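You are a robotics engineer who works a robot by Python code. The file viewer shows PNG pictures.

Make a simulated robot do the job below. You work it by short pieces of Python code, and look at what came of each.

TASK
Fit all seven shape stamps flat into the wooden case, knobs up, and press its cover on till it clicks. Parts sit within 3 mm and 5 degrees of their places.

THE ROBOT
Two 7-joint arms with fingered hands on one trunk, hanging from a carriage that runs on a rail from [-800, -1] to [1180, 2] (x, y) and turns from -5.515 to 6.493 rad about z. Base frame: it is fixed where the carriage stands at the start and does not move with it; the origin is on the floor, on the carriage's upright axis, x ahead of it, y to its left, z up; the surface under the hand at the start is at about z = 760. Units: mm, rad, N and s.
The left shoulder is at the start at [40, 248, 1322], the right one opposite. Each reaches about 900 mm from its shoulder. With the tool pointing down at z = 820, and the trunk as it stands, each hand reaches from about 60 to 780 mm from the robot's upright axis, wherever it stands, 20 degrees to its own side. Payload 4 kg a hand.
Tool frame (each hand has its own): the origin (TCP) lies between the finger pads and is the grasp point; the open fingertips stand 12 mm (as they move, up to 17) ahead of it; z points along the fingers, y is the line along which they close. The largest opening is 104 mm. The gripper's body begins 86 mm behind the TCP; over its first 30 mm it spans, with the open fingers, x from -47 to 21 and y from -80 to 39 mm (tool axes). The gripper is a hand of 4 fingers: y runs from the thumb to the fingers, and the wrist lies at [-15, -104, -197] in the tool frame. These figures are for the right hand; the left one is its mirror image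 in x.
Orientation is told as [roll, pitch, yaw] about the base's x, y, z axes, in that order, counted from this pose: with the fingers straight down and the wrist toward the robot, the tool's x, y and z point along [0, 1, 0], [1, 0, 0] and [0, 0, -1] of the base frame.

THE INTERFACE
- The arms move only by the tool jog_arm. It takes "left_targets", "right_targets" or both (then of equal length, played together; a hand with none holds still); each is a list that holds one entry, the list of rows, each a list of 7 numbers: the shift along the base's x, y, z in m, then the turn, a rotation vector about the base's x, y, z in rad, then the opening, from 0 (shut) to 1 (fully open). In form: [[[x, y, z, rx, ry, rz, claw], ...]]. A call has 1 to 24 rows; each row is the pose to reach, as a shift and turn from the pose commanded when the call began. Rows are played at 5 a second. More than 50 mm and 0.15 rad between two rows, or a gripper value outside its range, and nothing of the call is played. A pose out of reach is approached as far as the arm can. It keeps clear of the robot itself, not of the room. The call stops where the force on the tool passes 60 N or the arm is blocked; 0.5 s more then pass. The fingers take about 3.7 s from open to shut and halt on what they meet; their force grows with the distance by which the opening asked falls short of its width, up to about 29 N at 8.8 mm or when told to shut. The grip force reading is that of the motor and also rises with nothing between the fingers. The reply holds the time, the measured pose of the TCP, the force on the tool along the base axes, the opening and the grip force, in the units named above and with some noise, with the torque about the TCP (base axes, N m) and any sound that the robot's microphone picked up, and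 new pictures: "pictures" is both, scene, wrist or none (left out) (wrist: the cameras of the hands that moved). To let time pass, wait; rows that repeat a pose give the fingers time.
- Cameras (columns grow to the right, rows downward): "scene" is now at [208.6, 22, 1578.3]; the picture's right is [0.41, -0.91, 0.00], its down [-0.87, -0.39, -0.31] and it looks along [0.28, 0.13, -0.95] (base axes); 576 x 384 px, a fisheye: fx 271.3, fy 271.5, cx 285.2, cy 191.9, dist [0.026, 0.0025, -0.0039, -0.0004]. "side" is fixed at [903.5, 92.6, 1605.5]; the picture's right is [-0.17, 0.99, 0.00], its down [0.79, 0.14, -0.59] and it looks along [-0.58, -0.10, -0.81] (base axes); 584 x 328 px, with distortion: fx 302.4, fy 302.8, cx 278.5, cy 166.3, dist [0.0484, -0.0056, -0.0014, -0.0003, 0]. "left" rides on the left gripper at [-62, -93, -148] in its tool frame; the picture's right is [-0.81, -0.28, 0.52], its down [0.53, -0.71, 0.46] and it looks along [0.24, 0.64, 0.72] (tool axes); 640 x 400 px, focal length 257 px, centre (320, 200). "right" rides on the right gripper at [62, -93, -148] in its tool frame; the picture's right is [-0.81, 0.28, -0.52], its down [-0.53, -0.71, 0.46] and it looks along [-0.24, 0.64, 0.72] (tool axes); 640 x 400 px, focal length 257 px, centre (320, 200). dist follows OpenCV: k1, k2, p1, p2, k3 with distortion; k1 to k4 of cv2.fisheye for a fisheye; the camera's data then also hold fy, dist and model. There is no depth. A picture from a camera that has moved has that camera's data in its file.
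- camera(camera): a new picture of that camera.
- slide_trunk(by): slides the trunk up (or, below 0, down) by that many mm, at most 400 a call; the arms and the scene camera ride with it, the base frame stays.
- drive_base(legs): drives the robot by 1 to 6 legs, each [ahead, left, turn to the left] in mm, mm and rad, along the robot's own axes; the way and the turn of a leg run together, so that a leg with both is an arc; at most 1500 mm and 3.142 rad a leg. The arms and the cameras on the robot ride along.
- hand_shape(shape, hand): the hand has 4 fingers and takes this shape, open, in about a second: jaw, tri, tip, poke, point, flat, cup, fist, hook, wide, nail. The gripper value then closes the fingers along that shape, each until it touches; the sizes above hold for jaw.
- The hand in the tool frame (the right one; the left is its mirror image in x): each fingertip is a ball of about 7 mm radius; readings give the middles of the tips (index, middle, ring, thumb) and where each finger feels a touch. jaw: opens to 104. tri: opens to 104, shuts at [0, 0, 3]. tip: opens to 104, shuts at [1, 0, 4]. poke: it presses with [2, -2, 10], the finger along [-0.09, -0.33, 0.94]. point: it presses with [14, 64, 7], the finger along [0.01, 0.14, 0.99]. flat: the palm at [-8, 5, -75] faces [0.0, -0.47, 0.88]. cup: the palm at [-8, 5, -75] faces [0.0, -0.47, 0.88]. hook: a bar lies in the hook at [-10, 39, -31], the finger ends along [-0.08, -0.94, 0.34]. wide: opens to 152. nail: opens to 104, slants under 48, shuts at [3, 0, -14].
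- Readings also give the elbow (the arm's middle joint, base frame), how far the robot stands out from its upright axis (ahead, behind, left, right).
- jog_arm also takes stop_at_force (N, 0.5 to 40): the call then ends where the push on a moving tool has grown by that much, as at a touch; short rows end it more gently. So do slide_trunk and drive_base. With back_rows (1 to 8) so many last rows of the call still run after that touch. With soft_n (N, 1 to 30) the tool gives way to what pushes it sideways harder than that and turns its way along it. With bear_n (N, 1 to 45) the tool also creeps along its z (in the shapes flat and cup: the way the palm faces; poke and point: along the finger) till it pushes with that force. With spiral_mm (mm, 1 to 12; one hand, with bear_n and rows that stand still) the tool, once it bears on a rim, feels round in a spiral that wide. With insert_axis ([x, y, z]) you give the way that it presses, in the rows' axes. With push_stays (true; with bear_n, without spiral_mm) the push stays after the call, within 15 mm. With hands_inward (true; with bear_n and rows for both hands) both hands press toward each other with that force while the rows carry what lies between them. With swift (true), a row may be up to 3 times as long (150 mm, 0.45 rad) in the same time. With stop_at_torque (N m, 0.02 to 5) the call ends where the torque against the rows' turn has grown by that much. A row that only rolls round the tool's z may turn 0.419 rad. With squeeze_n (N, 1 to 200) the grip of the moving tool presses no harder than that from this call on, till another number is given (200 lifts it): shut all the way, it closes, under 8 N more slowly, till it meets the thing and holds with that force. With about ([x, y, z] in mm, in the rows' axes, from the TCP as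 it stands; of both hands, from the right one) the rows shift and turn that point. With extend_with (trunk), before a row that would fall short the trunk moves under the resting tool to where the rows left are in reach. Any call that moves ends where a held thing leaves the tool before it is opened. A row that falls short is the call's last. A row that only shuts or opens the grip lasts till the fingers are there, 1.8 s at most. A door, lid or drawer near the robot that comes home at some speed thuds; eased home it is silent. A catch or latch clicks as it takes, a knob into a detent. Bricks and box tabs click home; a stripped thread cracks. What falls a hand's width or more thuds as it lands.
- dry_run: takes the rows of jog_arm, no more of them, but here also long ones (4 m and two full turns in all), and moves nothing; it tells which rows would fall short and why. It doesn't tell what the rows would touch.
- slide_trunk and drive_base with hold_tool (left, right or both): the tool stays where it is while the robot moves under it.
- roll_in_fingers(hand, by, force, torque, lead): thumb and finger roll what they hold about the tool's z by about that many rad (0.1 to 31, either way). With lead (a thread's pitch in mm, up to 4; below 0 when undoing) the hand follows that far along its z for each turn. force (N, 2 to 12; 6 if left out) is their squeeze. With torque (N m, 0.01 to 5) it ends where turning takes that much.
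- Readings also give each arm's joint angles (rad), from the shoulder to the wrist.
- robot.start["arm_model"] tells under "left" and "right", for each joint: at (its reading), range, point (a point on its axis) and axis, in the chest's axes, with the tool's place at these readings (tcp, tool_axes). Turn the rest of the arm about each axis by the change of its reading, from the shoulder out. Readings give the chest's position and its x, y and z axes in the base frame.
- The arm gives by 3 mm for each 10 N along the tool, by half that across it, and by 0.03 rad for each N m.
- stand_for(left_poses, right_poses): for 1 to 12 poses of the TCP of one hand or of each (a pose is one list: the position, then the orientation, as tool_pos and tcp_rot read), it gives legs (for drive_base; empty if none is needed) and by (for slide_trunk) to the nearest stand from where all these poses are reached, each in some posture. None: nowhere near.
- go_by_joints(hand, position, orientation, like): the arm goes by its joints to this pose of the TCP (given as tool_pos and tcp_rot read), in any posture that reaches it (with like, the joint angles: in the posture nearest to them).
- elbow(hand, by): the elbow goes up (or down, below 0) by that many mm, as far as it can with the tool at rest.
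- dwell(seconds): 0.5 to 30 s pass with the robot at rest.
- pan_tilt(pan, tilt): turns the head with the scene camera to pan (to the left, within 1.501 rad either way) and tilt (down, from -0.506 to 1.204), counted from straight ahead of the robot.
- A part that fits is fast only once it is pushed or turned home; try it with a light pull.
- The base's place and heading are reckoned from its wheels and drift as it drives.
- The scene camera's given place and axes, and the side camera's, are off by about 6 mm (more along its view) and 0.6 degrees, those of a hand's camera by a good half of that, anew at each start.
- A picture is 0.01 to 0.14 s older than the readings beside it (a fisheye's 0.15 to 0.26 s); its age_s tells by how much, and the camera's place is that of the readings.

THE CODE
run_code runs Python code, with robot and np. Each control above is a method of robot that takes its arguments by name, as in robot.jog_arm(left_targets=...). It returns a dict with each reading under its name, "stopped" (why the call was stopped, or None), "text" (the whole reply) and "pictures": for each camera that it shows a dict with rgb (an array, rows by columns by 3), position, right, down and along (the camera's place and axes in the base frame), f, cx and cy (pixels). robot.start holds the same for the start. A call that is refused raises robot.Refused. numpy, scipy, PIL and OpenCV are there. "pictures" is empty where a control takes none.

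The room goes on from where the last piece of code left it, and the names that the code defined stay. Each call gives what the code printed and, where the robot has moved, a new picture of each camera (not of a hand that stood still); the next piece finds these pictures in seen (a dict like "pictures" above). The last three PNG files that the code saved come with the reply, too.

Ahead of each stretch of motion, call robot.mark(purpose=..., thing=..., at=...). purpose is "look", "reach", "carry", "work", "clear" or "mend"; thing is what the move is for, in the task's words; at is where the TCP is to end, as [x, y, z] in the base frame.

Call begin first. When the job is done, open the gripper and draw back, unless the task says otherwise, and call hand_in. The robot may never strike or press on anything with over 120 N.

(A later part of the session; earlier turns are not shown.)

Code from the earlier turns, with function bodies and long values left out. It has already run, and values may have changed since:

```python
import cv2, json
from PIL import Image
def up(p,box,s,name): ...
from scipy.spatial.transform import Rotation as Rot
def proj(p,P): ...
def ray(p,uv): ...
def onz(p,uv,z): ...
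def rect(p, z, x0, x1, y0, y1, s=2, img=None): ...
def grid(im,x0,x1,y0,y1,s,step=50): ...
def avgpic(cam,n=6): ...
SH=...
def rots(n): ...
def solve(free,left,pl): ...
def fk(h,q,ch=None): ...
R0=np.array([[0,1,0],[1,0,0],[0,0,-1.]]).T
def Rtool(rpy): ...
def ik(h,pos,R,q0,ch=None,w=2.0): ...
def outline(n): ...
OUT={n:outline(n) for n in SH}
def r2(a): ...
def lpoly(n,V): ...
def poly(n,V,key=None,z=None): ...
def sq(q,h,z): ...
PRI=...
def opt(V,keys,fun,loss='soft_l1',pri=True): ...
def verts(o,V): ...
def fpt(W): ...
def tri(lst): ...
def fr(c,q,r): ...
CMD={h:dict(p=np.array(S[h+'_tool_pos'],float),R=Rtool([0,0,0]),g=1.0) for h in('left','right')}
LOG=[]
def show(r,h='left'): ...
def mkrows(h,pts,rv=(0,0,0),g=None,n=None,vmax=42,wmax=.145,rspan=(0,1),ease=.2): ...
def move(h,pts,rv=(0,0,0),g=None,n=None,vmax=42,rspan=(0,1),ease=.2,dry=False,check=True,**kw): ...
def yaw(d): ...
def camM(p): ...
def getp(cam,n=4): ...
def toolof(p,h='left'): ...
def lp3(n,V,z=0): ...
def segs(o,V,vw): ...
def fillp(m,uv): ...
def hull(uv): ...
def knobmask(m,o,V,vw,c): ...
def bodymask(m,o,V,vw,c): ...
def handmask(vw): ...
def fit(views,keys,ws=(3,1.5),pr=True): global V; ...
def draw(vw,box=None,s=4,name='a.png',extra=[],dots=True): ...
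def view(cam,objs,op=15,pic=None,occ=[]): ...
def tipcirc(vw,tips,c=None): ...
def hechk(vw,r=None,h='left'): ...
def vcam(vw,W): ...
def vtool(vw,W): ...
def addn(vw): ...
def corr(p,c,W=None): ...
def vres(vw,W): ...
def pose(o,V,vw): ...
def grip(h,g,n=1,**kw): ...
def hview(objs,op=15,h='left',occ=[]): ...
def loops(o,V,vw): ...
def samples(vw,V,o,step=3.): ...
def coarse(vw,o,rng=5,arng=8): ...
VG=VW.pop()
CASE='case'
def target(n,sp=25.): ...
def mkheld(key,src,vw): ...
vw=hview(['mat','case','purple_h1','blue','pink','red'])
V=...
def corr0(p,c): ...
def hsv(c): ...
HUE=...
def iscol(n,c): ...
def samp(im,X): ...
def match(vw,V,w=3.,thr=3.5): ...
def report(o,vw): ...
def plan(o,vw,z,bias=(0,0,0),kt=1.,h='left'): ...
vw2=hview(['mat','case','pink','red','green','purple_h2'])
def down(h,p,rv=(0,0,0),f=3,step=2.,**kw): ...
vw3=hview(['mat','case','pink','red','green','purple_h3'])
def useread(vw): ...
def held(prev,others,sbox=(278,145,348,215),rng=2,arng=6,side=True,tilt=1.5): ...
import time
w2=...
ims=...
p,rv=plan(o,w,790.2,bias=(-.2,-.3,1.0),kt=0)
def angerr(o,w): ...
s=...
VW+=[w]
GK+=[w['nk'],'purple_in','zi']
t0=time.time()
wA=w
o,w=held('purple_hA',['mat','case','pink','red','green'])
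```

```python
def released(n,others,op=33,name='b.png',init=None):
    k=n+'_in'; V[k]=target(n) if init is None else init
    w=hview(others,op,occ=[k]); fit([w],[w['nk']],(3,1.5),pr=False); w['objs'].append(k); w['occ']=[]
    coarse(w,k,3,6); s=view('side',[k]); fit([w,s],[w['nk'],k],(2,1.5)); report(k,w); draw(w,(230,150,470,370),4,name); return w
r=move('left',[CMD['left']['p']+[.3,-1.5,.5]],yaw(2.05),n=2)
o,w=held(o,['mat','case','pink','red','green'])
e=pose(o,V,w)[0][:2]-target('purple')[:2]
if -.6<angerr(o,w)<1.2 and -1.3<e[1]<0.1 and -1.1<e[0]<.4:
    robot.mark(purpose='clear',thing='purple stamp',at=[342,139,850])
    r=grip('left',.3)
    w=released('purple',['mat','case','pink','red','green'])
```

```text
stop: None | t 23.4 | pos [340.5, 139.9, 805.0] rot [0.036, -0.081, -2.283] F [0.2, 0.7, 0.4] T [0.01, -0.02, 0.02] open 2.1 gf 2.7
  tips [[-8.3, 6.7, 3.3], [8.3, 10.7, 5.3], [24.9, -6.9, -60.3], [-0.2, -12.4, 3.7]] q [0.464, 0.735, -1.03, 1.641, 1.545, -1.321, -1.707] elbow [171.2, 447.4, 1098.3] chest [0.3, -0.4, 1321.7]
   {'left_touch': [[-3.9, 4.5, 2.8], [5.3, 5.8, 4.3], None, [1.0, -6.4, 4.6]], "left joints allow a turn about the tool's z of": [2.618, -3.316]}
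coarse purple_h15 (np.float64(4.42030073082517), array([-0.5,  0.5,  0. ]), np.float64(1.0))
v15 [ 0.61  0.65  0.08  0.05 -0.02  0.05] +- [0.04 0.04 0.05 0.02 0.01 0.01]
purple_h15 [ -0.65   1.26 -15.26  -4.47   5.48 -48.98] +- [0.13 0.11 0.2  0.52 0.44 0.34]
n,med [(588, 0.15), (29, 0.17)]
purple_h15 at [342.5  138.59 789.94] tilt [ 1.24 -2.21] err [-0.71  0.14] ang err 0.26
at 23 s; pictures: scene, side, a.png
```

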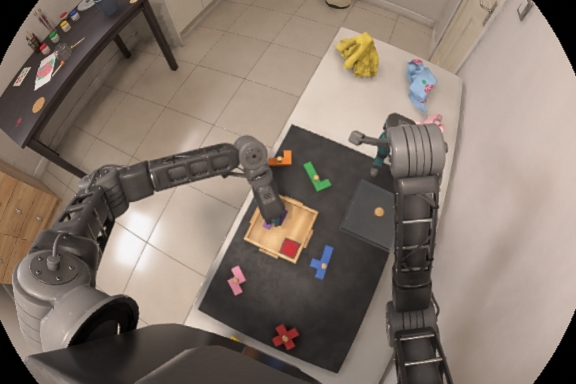

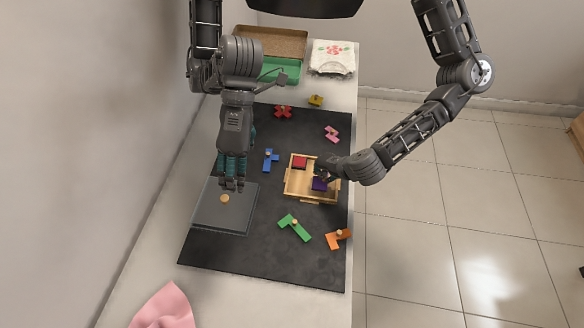

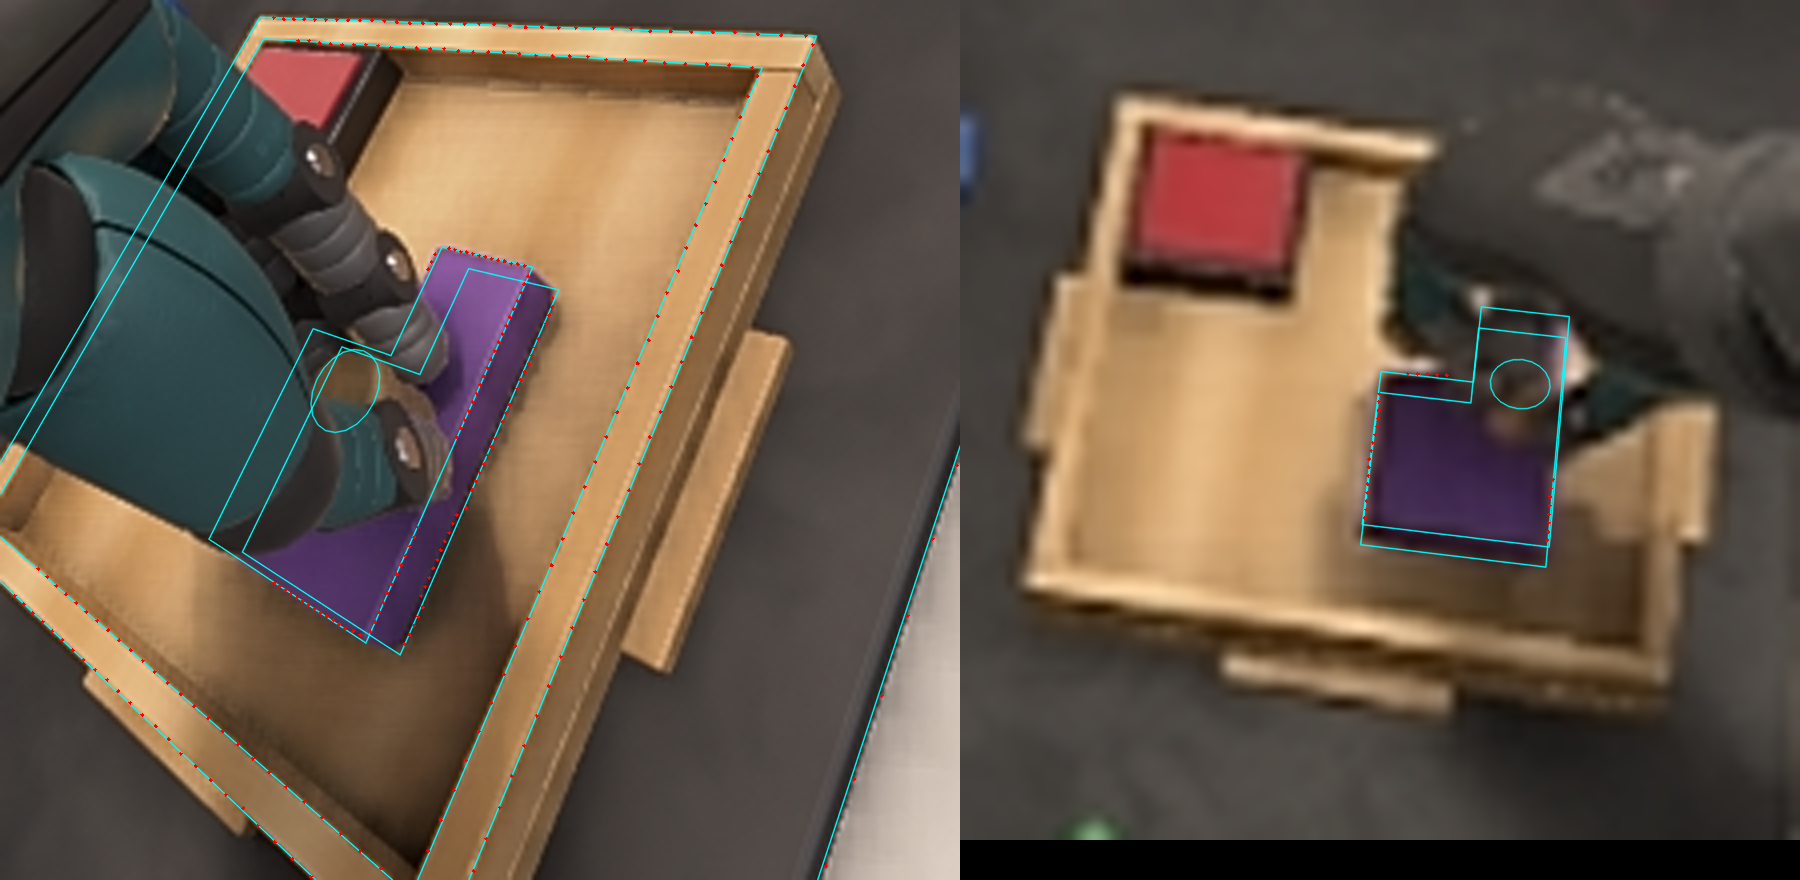

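```python
robot.mark(purpose='clear',thing='purple stamp',at=[342,139,850])
r=robot.jog_arm(left_targets=[[[.0002,-.0006,0,0,0,0,0],[.0002,-.0006,0,0,0,0,.3]]]); LOG.append(r); show(r)
CMD['left']['p']+=[.2,-.6,0]; CMD['left']['g']=.3
w=released('purple',['mat','case','pink','red','green'])
```

```text
stop: None | t 25.0 | pos [342.7, 138.4, 805.7] rot [0.04, -0.081, -2.281] F [-0.3, -0.4, 0.0] T [0.03, 0.01, -0.01] open 31.9 gf 0.0
  tips [[-9.1, 23.2, 4.5], [9.5, 22.6, 3.9], [24.5, -6.2, -56.3], [0.5, -24.7, 3.3]] q [0.466, 0.733, -1.03, 1.639, 1.545, -1.319, -1.705] elbow [171.2, 447.4, 1098.3] chest [0.3, -0.4, 1321.7]
   {"left joints allow a turn about the tool's z of": [2.618, -3.316]}
coarse purple_in (np.float64(5.689868411809085), array([ 0.5, -0.5,  0. ]), np.float64(0.0))
v16 [-0.59  0.45 -0.42  0.11  0.06 -0.07] +- [0.04 0.04 0.05 0.02 0.01 0.01]
purple_in [343.63 137.61 179.79] +- [0.12 0.11 0.31]
n,med [(516, 0.15), (17, 0.13)]
purple_in at [343.63 137.61 789.7 ] tilt [0. 0.] err [ 0.42 -0.83] ang err -0.26
at 25 s; pictures: scene, left, side, b.png
```

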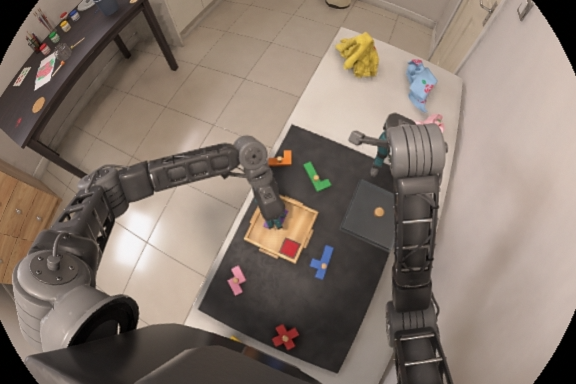

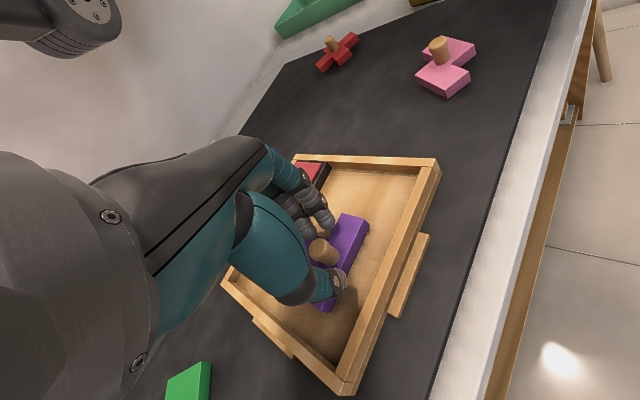

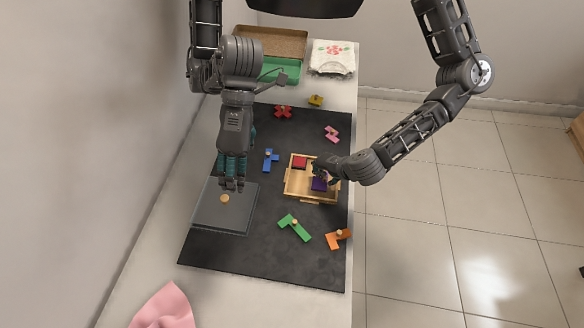

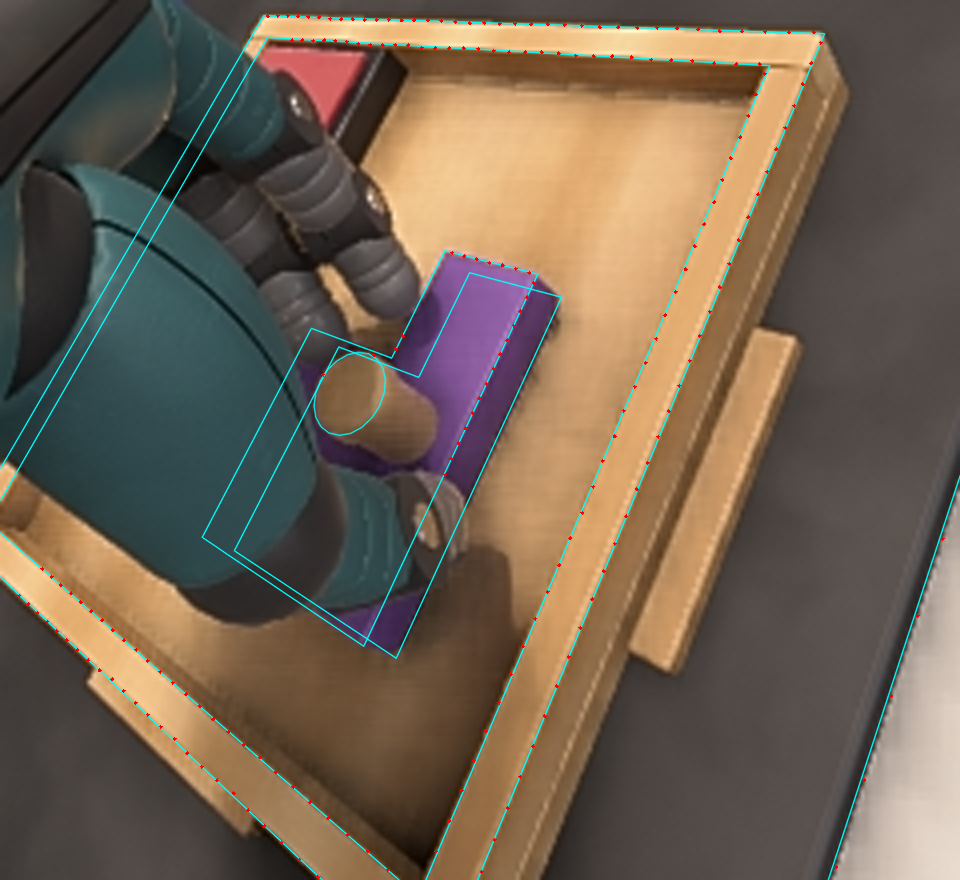

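```python
KOFF=np.array([-.7,1.3])
def rvto(h,yawdeg): return Rot.from_matrix(Rtool([0,0,np.radians(yawdeg)])@CMD[h]['R'].T).as_rotvec()
def reach(n,yd,zc=865,via=[],dry=False,rspan=(.15,.85),dz=15):
    k=V[n][:2]-r2(yd)@KOFF; p=np.r_[k,V['zt'][0]+dz]; c=CMD['left']['p']
    if not dry: robot.mark(purpose='reach',thing=n+' stamp',at=[round(float(x),1) for x in p])
    return move('left',[(c[0],c[1],zc)]+via+[(p[0],p[1],zc),p],rvto('left',yd),g=.33,vmax=36,rspan=rspan,ease=.28,dry=dry)
def pregrasp(n,others):
    k=n+'_g'; V[k]=V[n].copy(); PRI[k]=(V[n].copy(),np.array([.5,.5,.3]))
    w=hview(others,35,occ=[k]); fit([w],[w['nk']],(3,1.5),pr=False); w['objs'].append(k); w['occ']=[]
    fit([w],[w['nk'],k],(2,1.5)); mkheld(n+'_h0',k,w); print('was',V[n],'in hand',V[n+'_h0']); draw(w,(230,150,470,370),4,'b.png'); return w
r=reach('orange',-130)
w=pregrasp('orange',['mat','case','green','purple_in','blue'])
```

```text
stop: None | t 27.5 | pos [514.0, 194.4, 796.3] rot [-0.009, 0.0, -2.273] F [-0.6, 0.0, 0.8] T [-0.01, 0.01, 0.03] open 34.7 gf 0.0
  tips [[-7.9, 24.0, 4.2], [9.0, 24.0, 3.9], [25.0, -7.1, -55.5], [0.3, -24.8, 3.3]] q [0.815, 0.389, -1.007, 0.813, 1.513, -1.534, -2.049] elbow [279.8, 344.1, 1120.6] chest [0.3, -0.4, 1321.7]
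   {"left joints allow a turn about the tool's z of": [1.222, -5.236]}
v17 [ 0.21  0.15  0.7  -0.   -0.01  0.09] +- [0.1  0.11 0.09 0.02 0.02 0.03]
orange_g [517.97 194.44  26.16] +- [0.13 0.12 0.22]
n,med [(566, 0.14)]
was [518.33 194.59  26.04] in hand [ -1.63   2.8  -14.76   0.     0.   156.27]
at 27 s; pictures: scene, left, side, b.png
```

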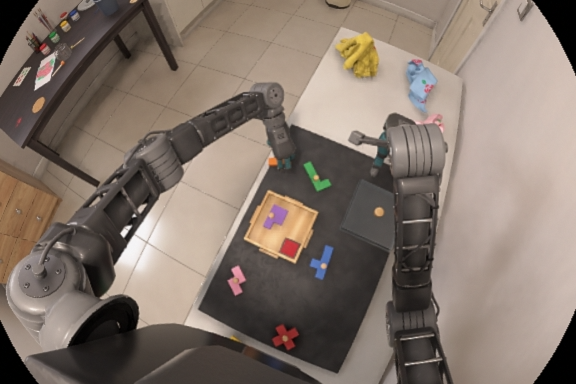

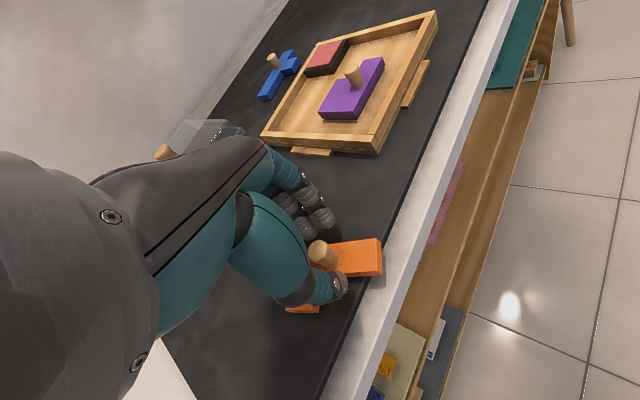

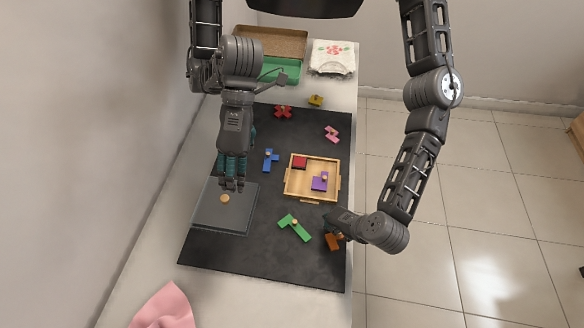

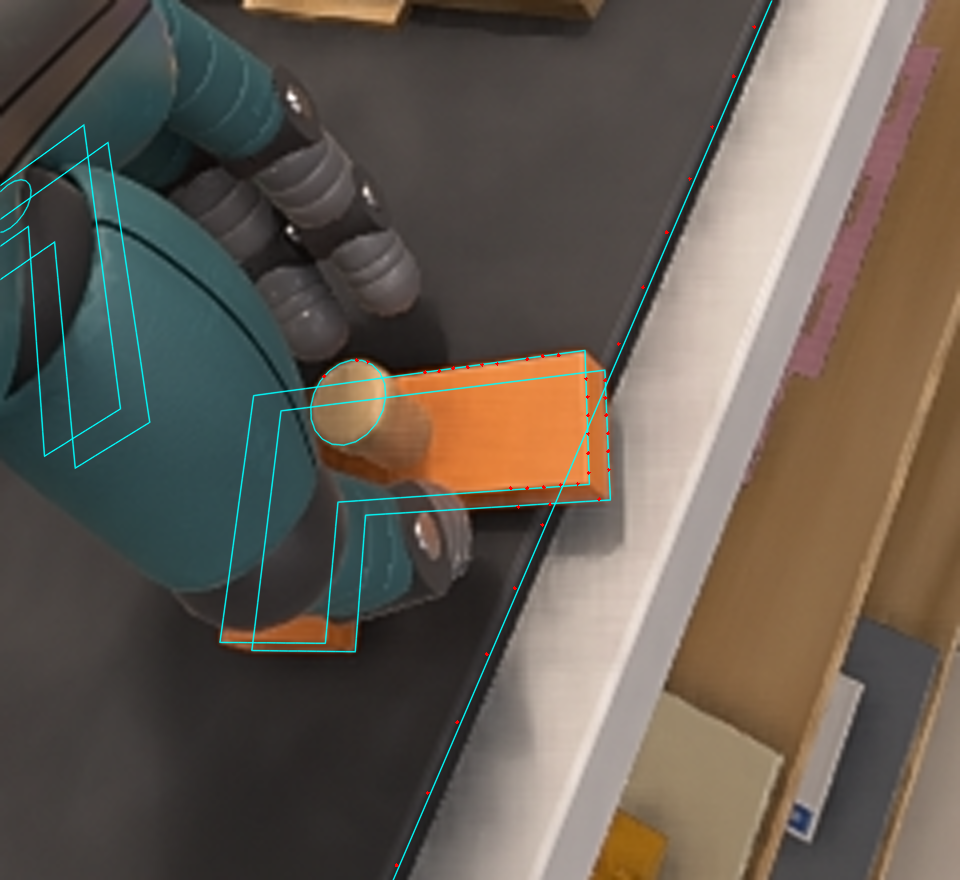

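```python
im=w['pic']['rgb']; print(hsv([im[255,360],im[255,380],im[274,360],im[309,305],im[252,318],im[100,380],im[90,305]]))
HUE['orange']=(20,7.5,.6)
V['mt']=np.array([3.]); GK.append('mt')
def segs(o,V,vw):
    Ls=loops(o,V,vw); A,Bb=np.concatenate(Ls),np.concatenate([np.roll(l,-1,0) for l in Ls])
    if o=='mat':
        d=Bb-A; nrm=np.c_[d[:,1],-d[:,0]]; f=((vw['pic']['position'][:2]-A[:,:2])*nrm).sum(1)>0
        A[~f,2]+=V['mt'][0]; Bb[~f,2]+=V['mt'][0]
    return A,Bb
w['objs'][-1]='orange'; wO=w
s=view('side',['case','purple_in','green','blue','pink','red']); sc=view('scene',['case','purple_in','green','blue','pink','red'])
VW+=[w,s,sc]; GK+=[w['nk'],'purple_in']
fit(VW,GK,(1.5,1.5)); report('purple_in',w)
V['purple_in1']=V['purple_in'].copy(); GK[GK.index('purple_in')]='purple_in1'
for v in (w,s,sc): v['objs']=[x if x!='purple_in' else 'purple_in1' for x in v['objs']]
mkheld('orange_h0','orange',w); print(V['orange_h0'])
draw(w,(240,0,460,170),6)
```

```text
[[24.64  0.72  0.91]
 [22.84  0.67  0.78]
 [20.96  0.69  0.47]
 [23.28  0.74  0.62]
 [31.9   0.46  0.68]
 [30.32  0.47  0.8 ]
 [31.09  0.53  0.82]]
pitch [24.98] +- [0.04]
gap [0.5] +- [0.03]
zt [783.66] +- [1.95]
zr [789.56] +- [1.95]
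z0 [761.97] +- [1.97]
ho [83.38] +- [0.12]
hi [75.72] +- [0.11]
kh [19.53] +- [0.11]
kr [7.78] +- [0.06]
case [330.68 100.85   0.1 ] +- [0.32 0.37 0.09]
mat [330.97  -8.94   0.09] +- [0.44 0.49 0.09]
math [339.14 229.19] +- [0.52 0.38]
c_scene [ 0.53  7.6   6.9  -0.21 -0.44 -0.33 -2.02  1.21  0.49] +- [1.79 1.49 3.97 0.22 0.2  0.09 1.16 0.98 1.17]
c_side [-4.51  3.46  4.5   0.22  0.06 -0.13  0.04  0.6  -0.32] +- [1.52 1.58 4.02 0.16 0.14 0.08 1.15 0.65 0.9 ]
c_left [ 0.06 -0.41 -5.54  0.34 -0.6   0.14  0.29 -0.2  -0.08] +- [1.05 0.91 1.47 0.1  0.08 0.07 0.46 0.36 0.33]
c_right [-1.18  1.16  0.09  0.15 -0.15 -0.2   1.05 -0.23  0.78] +- [1.29 1.21 1.99 0.15 0.15 0.11 0.77 0.71 0.58]
blue [272.35 -59.42   4.6 ] +- [0.51 0.59 0.21]
green [508.07  65.81 -40.8 ] +- [0.27 0.29 0.11]
orange [518.21 194.56  26.12] +- [0.21 0.22 0.12]
purple [640.95 152.05 -25.85] +- [0.31 0.32 0.14]
pink [128.71 149.36 -36.52] +- [0.57 0.6  0.13]
red [ 39.5  -47.51 -36.86] +- [0.77 0.86 0.21]
yellow [-45.29  73.7  -11.45] +- [2.36 1.18 2.61]
v1 [-0.    0.05 -0.03 -0.06 -0.05  0.1 ] +- [0.43 0.43 0.39 0.05 0.05 0.04]
v2 [-0.03  0.01 -0.03  0.   -0.    0.02] +- [0.5  0.49 0.5  0.08 0.08 0.08]
v3 [ 0.1   0.01  0.52 -0.02 -0.01  0.07] +- [0.29 0.31 0.27 0.07 0.07 0.05]
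v4 [-0.15 -0.76 -0.13  0.04  0.03 -0.18] +- [0.29 0.3  0.25 0.07 0.07 0.05]
purple_2 [617.22  57.52 -34.82] +- [0.35 0.33 0.13]
v5 [ 0.15  0.71 -0.46  0.11 -0.02 -0.12] +- [0.31 0.33 0.27 0.06 0.07 0.06]
th [10.23] +- [0.06]
v7 [-0.03  0.16 -0.28  0.04 -0.    0.  ] +- [0.31 0.32 0.22 0.04 0.04 0.04]
v13 [-0.27 -0.03 -0.    0.04  0.02  0.07] +- [0.31 0.32 0.22 0.04 0.04 0.04]
purple_in0 [342.61 139.68 177.84] +- [0.32 0.39 0.43]
zi [791.07] +- [1.95]
mt [7.29] +- [0.34]
v17 [ 0.27 -0.07  0.46 -0.01 -0.02  0.05] +- [0.33 0.35 0.25 0.04 0.04 0.04]
purple_in [343.04 137.29 179.47] +- [0.36 0.38 0.23]
n,med [(398, 0.09), (347, 0.07), (443, 0.11), (293, 0.07), (198, 0.1), (108, 0.12), (90, 0.25), (505, 0.11), (509, 0.09), (571, 0.12), (210, 0.07), (269, 0.1)]
purple_in at [343.04 137.29 791.07] tilt [0. 0.] err [-0.07 -1.08] ang err -0.63
[ -2.     2.69 -12.54   0.     0.   156.28]
at 27 s; pictures: a.png
```

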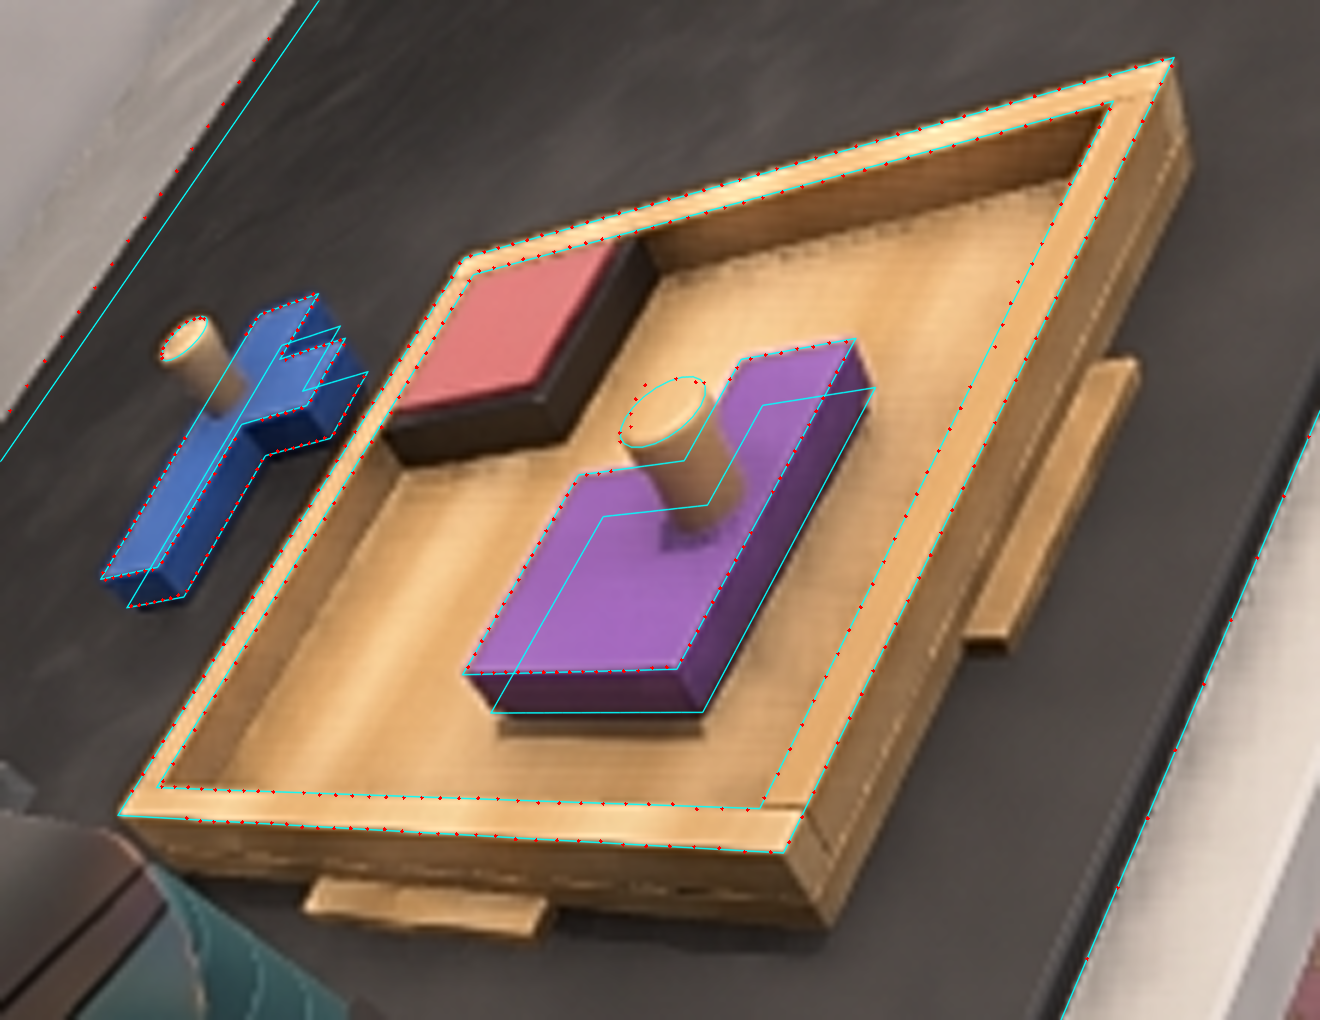

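```python
c=corr(w['pic'],V['c_left']); tp,Rt=vtool(w,V)
for dz in (-1,0,1,2,3):
    print(dz,proj(c,tp+np.array([[-8.3,24,4.2],[8.8,23.9,4.1]])@Rt.T+[0,0,dz]).ravel())
print('seen',325.0,219.9,308.4,230.2)
w['tool0']=w['tool']
draw(dict(w,objs=[],m=[]),(290,195,360,305),9,'b.png',tipcirc(dict(w,tool=(tp,Rt)),[[-8.3,24,4.2],[8.8,23.9,4.1],[0,-24.7,3.1]]))
```

```text
-1 [326.74 220.9  309.57 231.82]
0 [326.11 220.39 308.9  231.35]
1 [325.47 219.88 308.21 230.89]
2 [324.83 219.36 307.53 230.42]
3 [324.19 218.84 306.84 229.95]
seen 325.0 219.9 308.4 230.2
at 27 s; pictures: b.png
```

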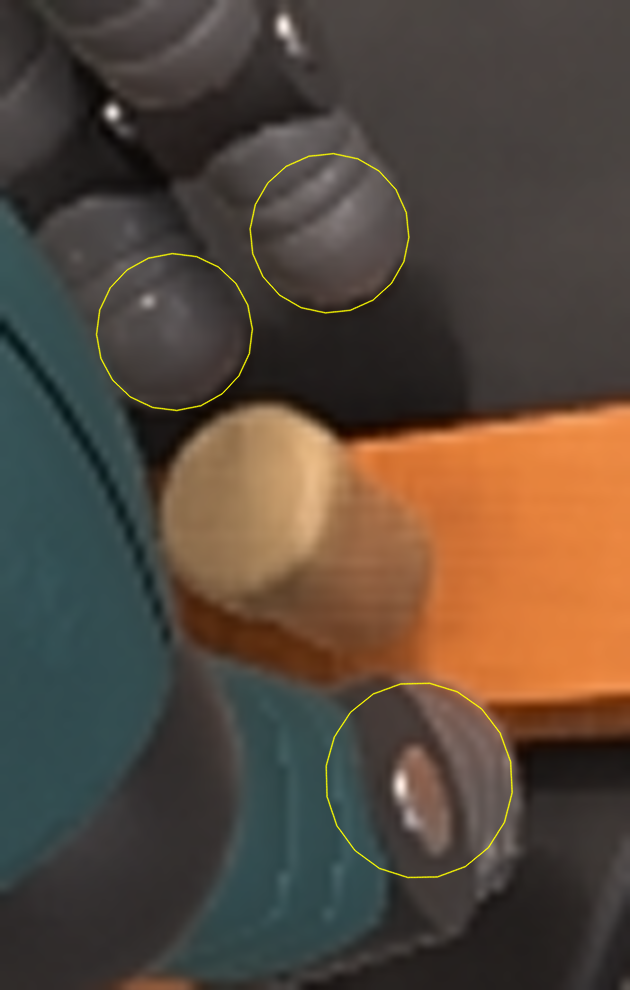

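```python
PRI['zt']=(np.array([782.3]),np.array([.05]))
fit(VW,GK,(1.5,),pr=False); print({k:V[k] for k in('zt','zr','zi','z0','c_left','case')}); V['purple_in']=V['purple_in1'].copy()
def sync(w,h='left'):
    tp,Rt=vtool(w,V); CMD[h]['p']=tp.copy(); CMD[h]['R']=Rt.copy()
def take(n,w,others,sq_=5):
    sync(w); q=V[n+'_h0']; d=w['tool'][1]@R0.T@np.r_[q[:2]-KOFF,0]; print('in hand',q,'fix',d); g=CMD['left']['g']
    if np.linalg.norm(d)>1.0:
        rows=[[*(d/1000),0,0,0,g],[*(d/1000),0,0,0,0],[*(d/1000),0,0,0,0]]; CMD['left']['p']+=d; q[:2]=KOFF
    else: rows=[[0,0,0,0,0,0,0]]*2
    r=robot.jog_arm(left_targets=[[list(map(float,x)) for x in rows]],squeeze_n=sq_); LOG.append(r); show(r); CMD['left']['g']=0
    return held(n+'_h0',others,tilt=.7,side=False)
mkheld('orange_h0','orange',w)
o,w=take('orange',w,['mat','case','purple_in','blue'])
```

```text
{'zt': array([782.3]), 'zr': array([788.25]), 'zi': array([789.78]), 'z0': array([760.54]), 'c_left': array([ 0.64, -0.01, -4.63,  0.33, -0.6 ,  0.11,  0.25, -0.3 , -0.19]), 'case': array([330.58, 100.79,   0.08])}
in hand [ -1.87   2.68 -14.     0.     0.   156.3 ] fix [ 1.81  0.01 -0.01]
stop: None | t 29.6 | pos [517.2, 195.8, 797.0] rot [-0.009, 0.0, -2.273] F [0.1, 0.3, -0.1] T [0.01, 0.02, -0.01] open 6.4 gf 3.5
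  tips [[-7.6, 8.4, 4.3], [8.5, 8.1, 4.3], [24.9, -5.1, -60.8], [0.0, -14.4, 3.5]] q [0.82, 0.386, -1.005, 0.801, 1.513, -1.538, -2.056] elbow [278.5, 345.3, 1121.0] chest [0.3, -0.4, 1321.7]
   {'left_mean force': [-0.16, 0.19, 0.32], 'left_touch': [[-4.3, 4.3, 3.8], [4.6, 4.3, 3.3], None, [-0.4, -7.9, 1.6]], 'right_mean force': [0.15, -0.14, -0.2], "left joints allow a turn about the tool's z of": [1.222, -5.236]}
coarse orange_h16 (np.float64(5.576890478676286), array([0., 1., 0.]), np.float64(2.0))
v18 [-0.07 -0.01 -0.35  0.    0.01 -0.03] +- [0.09 0.07 0.08 0.02 0.02 0.02]
orange_h16 [ -1.14   0.74 -14.36   0.11   1.46 158.57] +- [0.13 0.1  0.27 0.27 0.33 0.15]
n,med [(657, 0.11)]
orange_h16 at [518.21 196.09 782.36] tilt [-0.62 -1.25] err [125.19  57.71] ang err -151.72
at 30 s; pictures: scene, left, side, a.png
```

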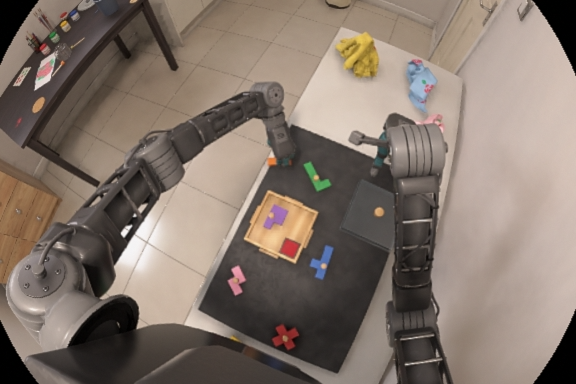

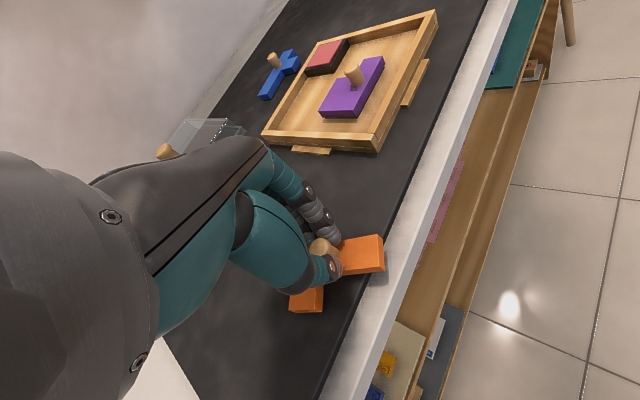

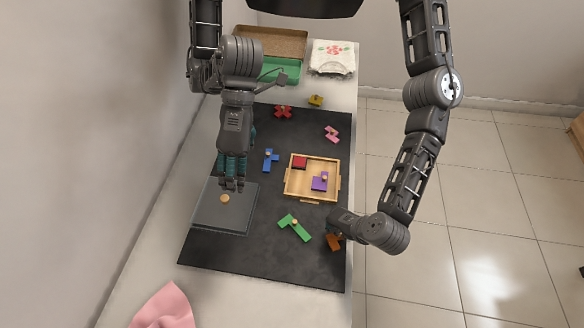

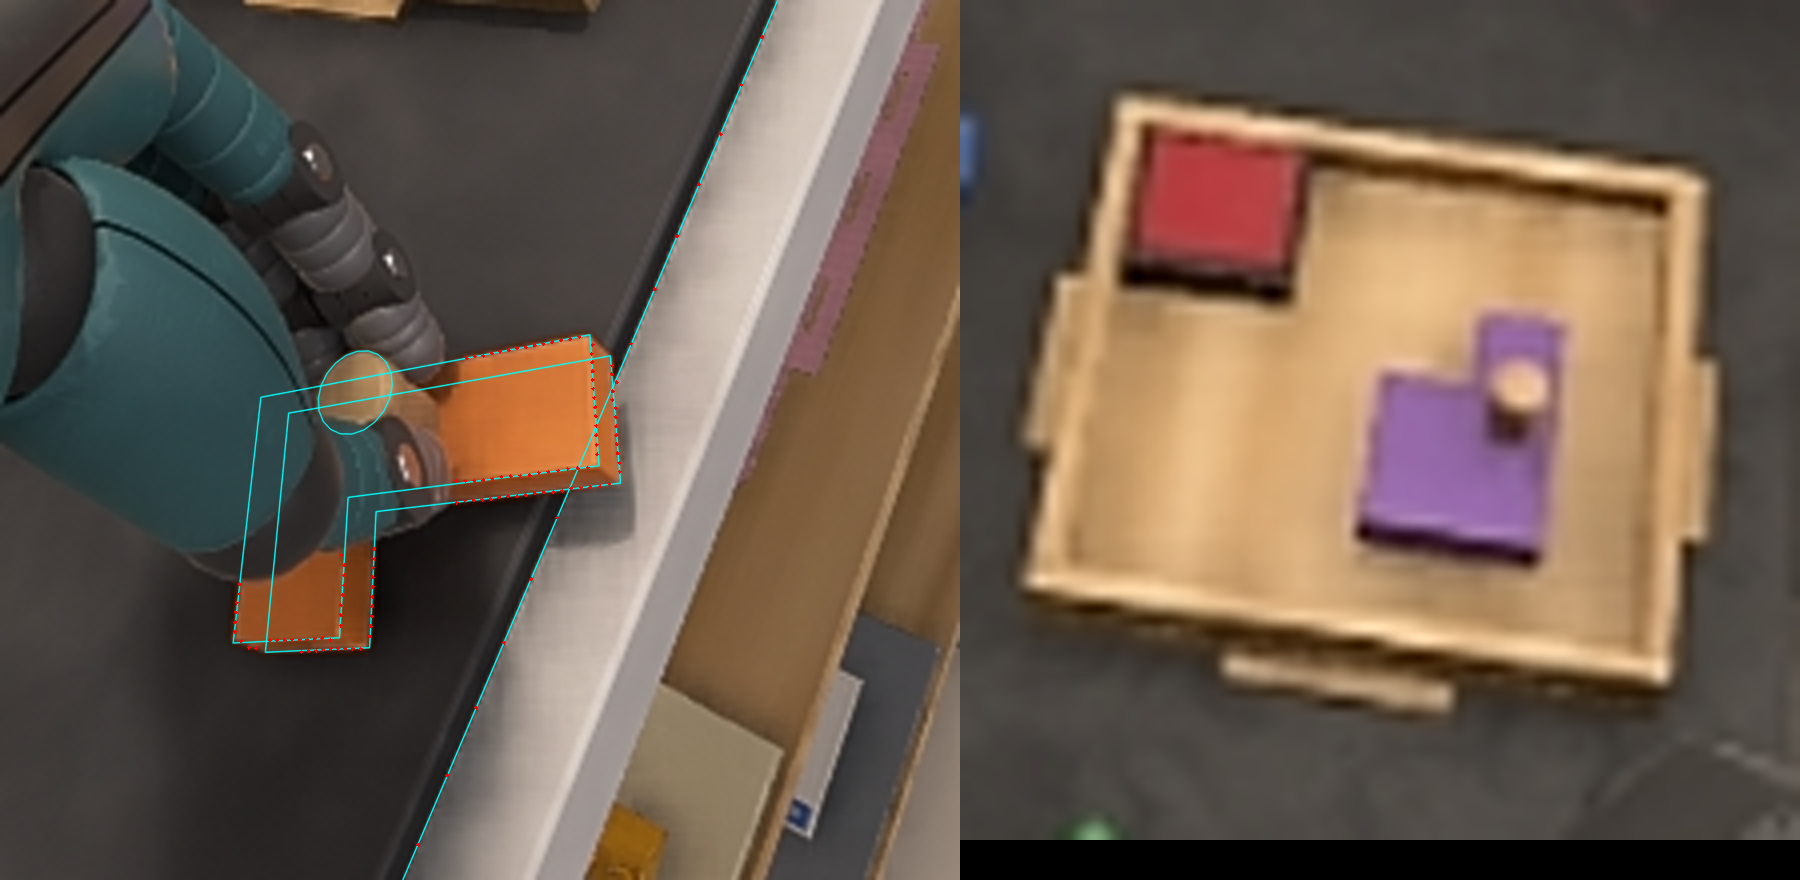

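```python
KOFF=np.array([-1.1,.6])
from scipy.optimize import minimize
def p2(n,q): return (lp3(n,V)[:,:2]@r2(q[2]).T+q[:2])
def sdist(poly_,pts): c=(poly_-[330,100]).astype(np.float32); return np.array([-cv2.pointPolygonTest(c,(float(x-330),float(y-100)),True) for x,y in pts])
def clear(n,q,ins):
    P=p2(n,q); cq=V[CASE]; out={'wall':-sdist(sq(cq,V['hi'][0],0)[:,:2],P)}
    obs_={m:p2(m,V[m+'_in']) for m in ins}; obs_['pad']=np.array([[-25.3,-25.3],[-80,-25.3],[-80,-80],[-25.3,-80]])@r2(cq[2]).T+cq[:2]
    for m,Q in obs_.items():
        dens=lambda A:np.concatenate([np.linspace(a,b,8,endpoint=False) for a,b in zip(A,np.roll(A,-1,0))])
        out[m]=np.r_[sdist(Q,dens(P)),sdist(P,dens(Q))]
    return out
def best(n,ins):
    T=target(n)
    def f(b):
        d=np.concatenate(list(clear(n,T+b,ins).values())); return np.log(np.exp(-8*d).sum())/8+.12*(b[0]**2+b[1]**2)+.3*b[2]**2
    b=minimize(f,np.zeros(3),method='Nelder-Mead',options=dict(initial_simplex=np.r_[np.zeros((1,3)),np.eye(3)*.5],xatol=.02,fatol=.005)).x
    print('best bias',b,{k:round(float(v.min()),2) for k,v in clear(n,T+b,ins).items()}); return b
def carry(o,w,b,via=[],zc=878,rspan=(.1,.9),dry=False,zh=807.5,extra=0):
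    n=o.split('_')[0]; sync(w); p,rv=plan(o,w,zh,bias=b,kt=0); c=CMD['left']['p']
    if extra:
        rv=Rot.from_matrix(Rot.from_euler('z',extra,degrees=True).as_matrix()@Rot.from_rotvec(rv).as_matrix()).as_rotvec(); T=target(n)[:2]+b[:2]; p[:2]=T+r2(extra)@(p[:2]-T)
    if not dry: robot.mark(purpose='carry',thing=n+' stamp',at=[round(float(p[0]),1),round(float(p[1]),1),804])
    return move('left',[(c[0],c[1],zc)]+via+[(p[0],p[1],zc),(p[0],p[1],zc-35),p],rv,vmax=34,rspan=rspan,ease=.25,dry=dry)
INS=['purple']; b=best('orange',INS)
r=carry(o,w,b,rspan=(.06,.94))
o,w=held(o,['mat','case','purple_in','green'],rng=3)
```

```text
best bias [ 0.18 -0.07  0.02] {'wall': 1.06, 'purple': 1.14, 'pad': 80.24}
shift [-122.55  -57.52   25.14] turn [  0.     0.   151.74]
stop: None | t 34.5 | pos [394.7, 139.5, 821.9] rot [-0.002, 0.001, 0.379] F [0.1, -0.1, 0.1] T [0.04, 0.0, -0.03] open 7.2 gf 5.6
  tips [[-9.1, 8.3, 4.5], [8.5, 8.1, 4.3], [25.2, -5.1, -63.4], [0.1, -13.1, 3.1]] q [-0.073, 0.419, -0.712, 2.005, -0.335, -1.415, 1.199] elbow [42.5, 361.0, 1016.5] chest [0.4, -0.6, 1321.7]
   {'left_touch': [[-5.8, 3.4, 3.6], [5.6, 4.3, 3.2], None, [0.0, -8.2, 1.9]], "left joints allow a turn about the tool's z of": [4.712, -1.222]}
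coarse orange_h17 (np.float64(4.42254478570257), array([ 0.5, -0.5,  0. ]), np.float64(0.0))
v19 [ 0.21 -0.02 -0.04  0.06 -0.04  0.1 ] +- [0.05 0.05 0.07 0.04 0.02 0.02]
orange_h17 [ -1.12  -0.04 -13.89  -3.94   4.41 157.55] +- [0.11 0.1  0.24 0.23 0.36 0.14]
n,med [(465, 0.14), (16, 0.19)]
orange_h17 at [394.66 138.61 808.44] tilt [2.54 5.29] err [1.64 0.23] ang err -0.74
at 35 s; pictures: scene, left, side, a.png
```

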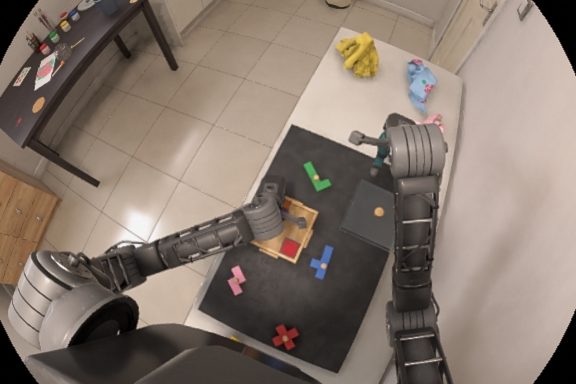

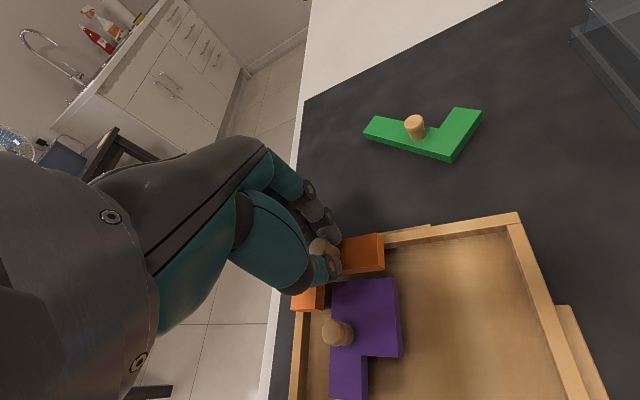

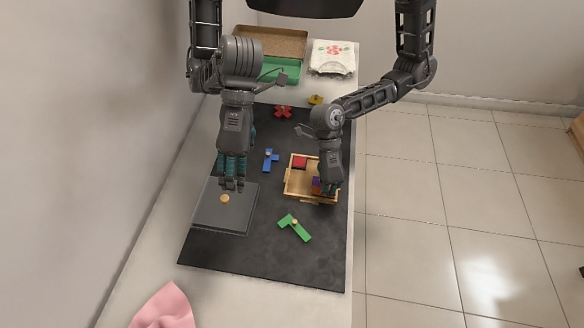

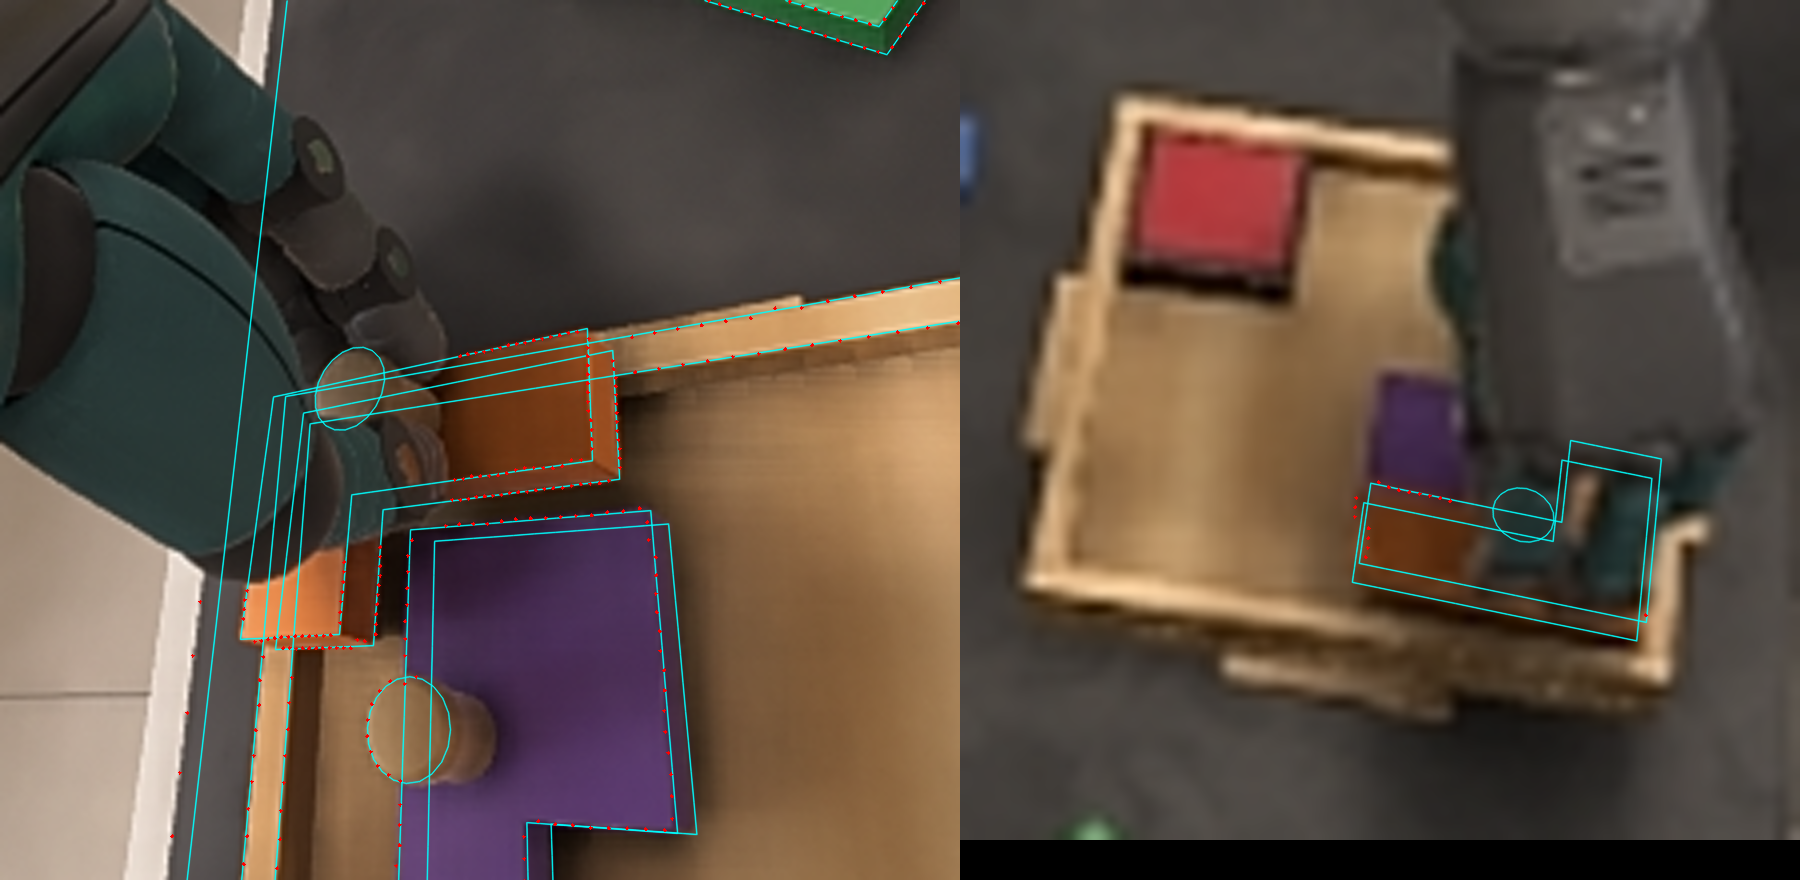

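```python
samples0=samples
def samples(vw,V,o,step=3.):
    I,F,uv,nn,t=samples0(vw,V,o,step)
    if '_h' in o and vw['cam']=='left' and o.split('_')[0] in SH:
        c=corr(vw['pic'],V['c_left'],V); A,Bb=segs(o,V,vw); nl=len(OUT[o.split('_')[0]][0])
        J=np.repeat(np.arange(nl,nl+20),3); G=np.tile([.17,.5,.83],20)[:,None]; P=A[J]*(1-G)+Bb[J]*G; u=proj(c,P); tt=proj(c,P+(Bb[J]-A[J])*.02)-u; tt/=np.linalg.norm(tt,axis=1,keepdims=True); n2=np.c_[-tt[:,1],tt[:,0]]
        ok=(u[:,0]>310)&(n2[:,1]<-.3)&(n2[:,0]<.15)
        I,F,uv,nn,t=np.r_[I,J[ok]],np.r_[F,G[ok]],np.r_[uv,u[ok]],np.r_[nn,n2[ok]],np.r_[t,tt[ok]]
    return I,F,uv,nn,t
PRI[o][1][3:5]=4
fit([w],[w['nk'],o],(1.5,1.5)); report(o,w)
sync(w); p,rv=plan(o,w,803.5,bias=b,kt=.9)
r=move('left',[p+[0,0,3],p],rv,n=4)
o,w=held(o,['mat','case','purple_in','green'],side=False)
```

```text
v19 [ 0.21 -0.02 -0.04  0.06 -0.04  0.1 ] +- [0.05 0.05 0.07 0.04 0.02 0.02]
orange_h17 [ -1.11   0.01 -13.97  -4.04   4.26 157.53] +- [0.12 0.11 0.26 0.25 0.36 0.15]
n,med [(477, 0.14)]
orange_h17 at [394.65 138.66 808.36] tilt [2.36 5.33] err [1.63 0.27] ang err -0.75
shift [-1.97 -1.5  -4.85] turn [ 4.81 -2.1   0.66]
stop: None | t 35.8 | pos [392.7, 137.1, 817.6] rot [0.062, -0.068, 0.391] F [-0.8, -0.2, -0.3] T [-0.04, -0.02, 0.0] open 7.2 gf 5.1
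  tips [[-9.1, 8.3, 4.5], [8.5, 8.1, 4.3], [25.2, -5.1, -63.4], [0.1, -13.1, 3.1]] q [-0.07, 0.393, -0.766, 1.97, -0.463, -1.445, 1.223] elbow [41.0, 354.4, 1013.1] chest [0.3, -0.3, 1321.7]
   {'left_touch': [[-4.7, 3.7, 3.7], [5.0, 3.8, 3.4], None, [0.4, -8.5, 1.6]], "left joints allow a turn about the tool's z of": [4.887, -1.222]}
coarse orange_h18 (np.float64(4.971276525220794), array([0., 0., 0.]), np.float64(0.0))
v20 [ 0.65  0.13 -0.28  0.07 -0.08 -0.01] +- [0.07 0.04 0.07 0.04 0.02 0.02]
orange_h18 [ -1.39  -0.24 -13.47  -5.03   4.62 157.06] +- [0.13 0.11 0.29 0.28 0.35 0.15]
n,med [(443, 0.17)]
orange_h18 at [392.98 138.28 803.39] tilt [0.01 1.56] err [-0.04 -0.11] ang err -0.64
at 36 s; pictures: scene, left, side, a.png
```

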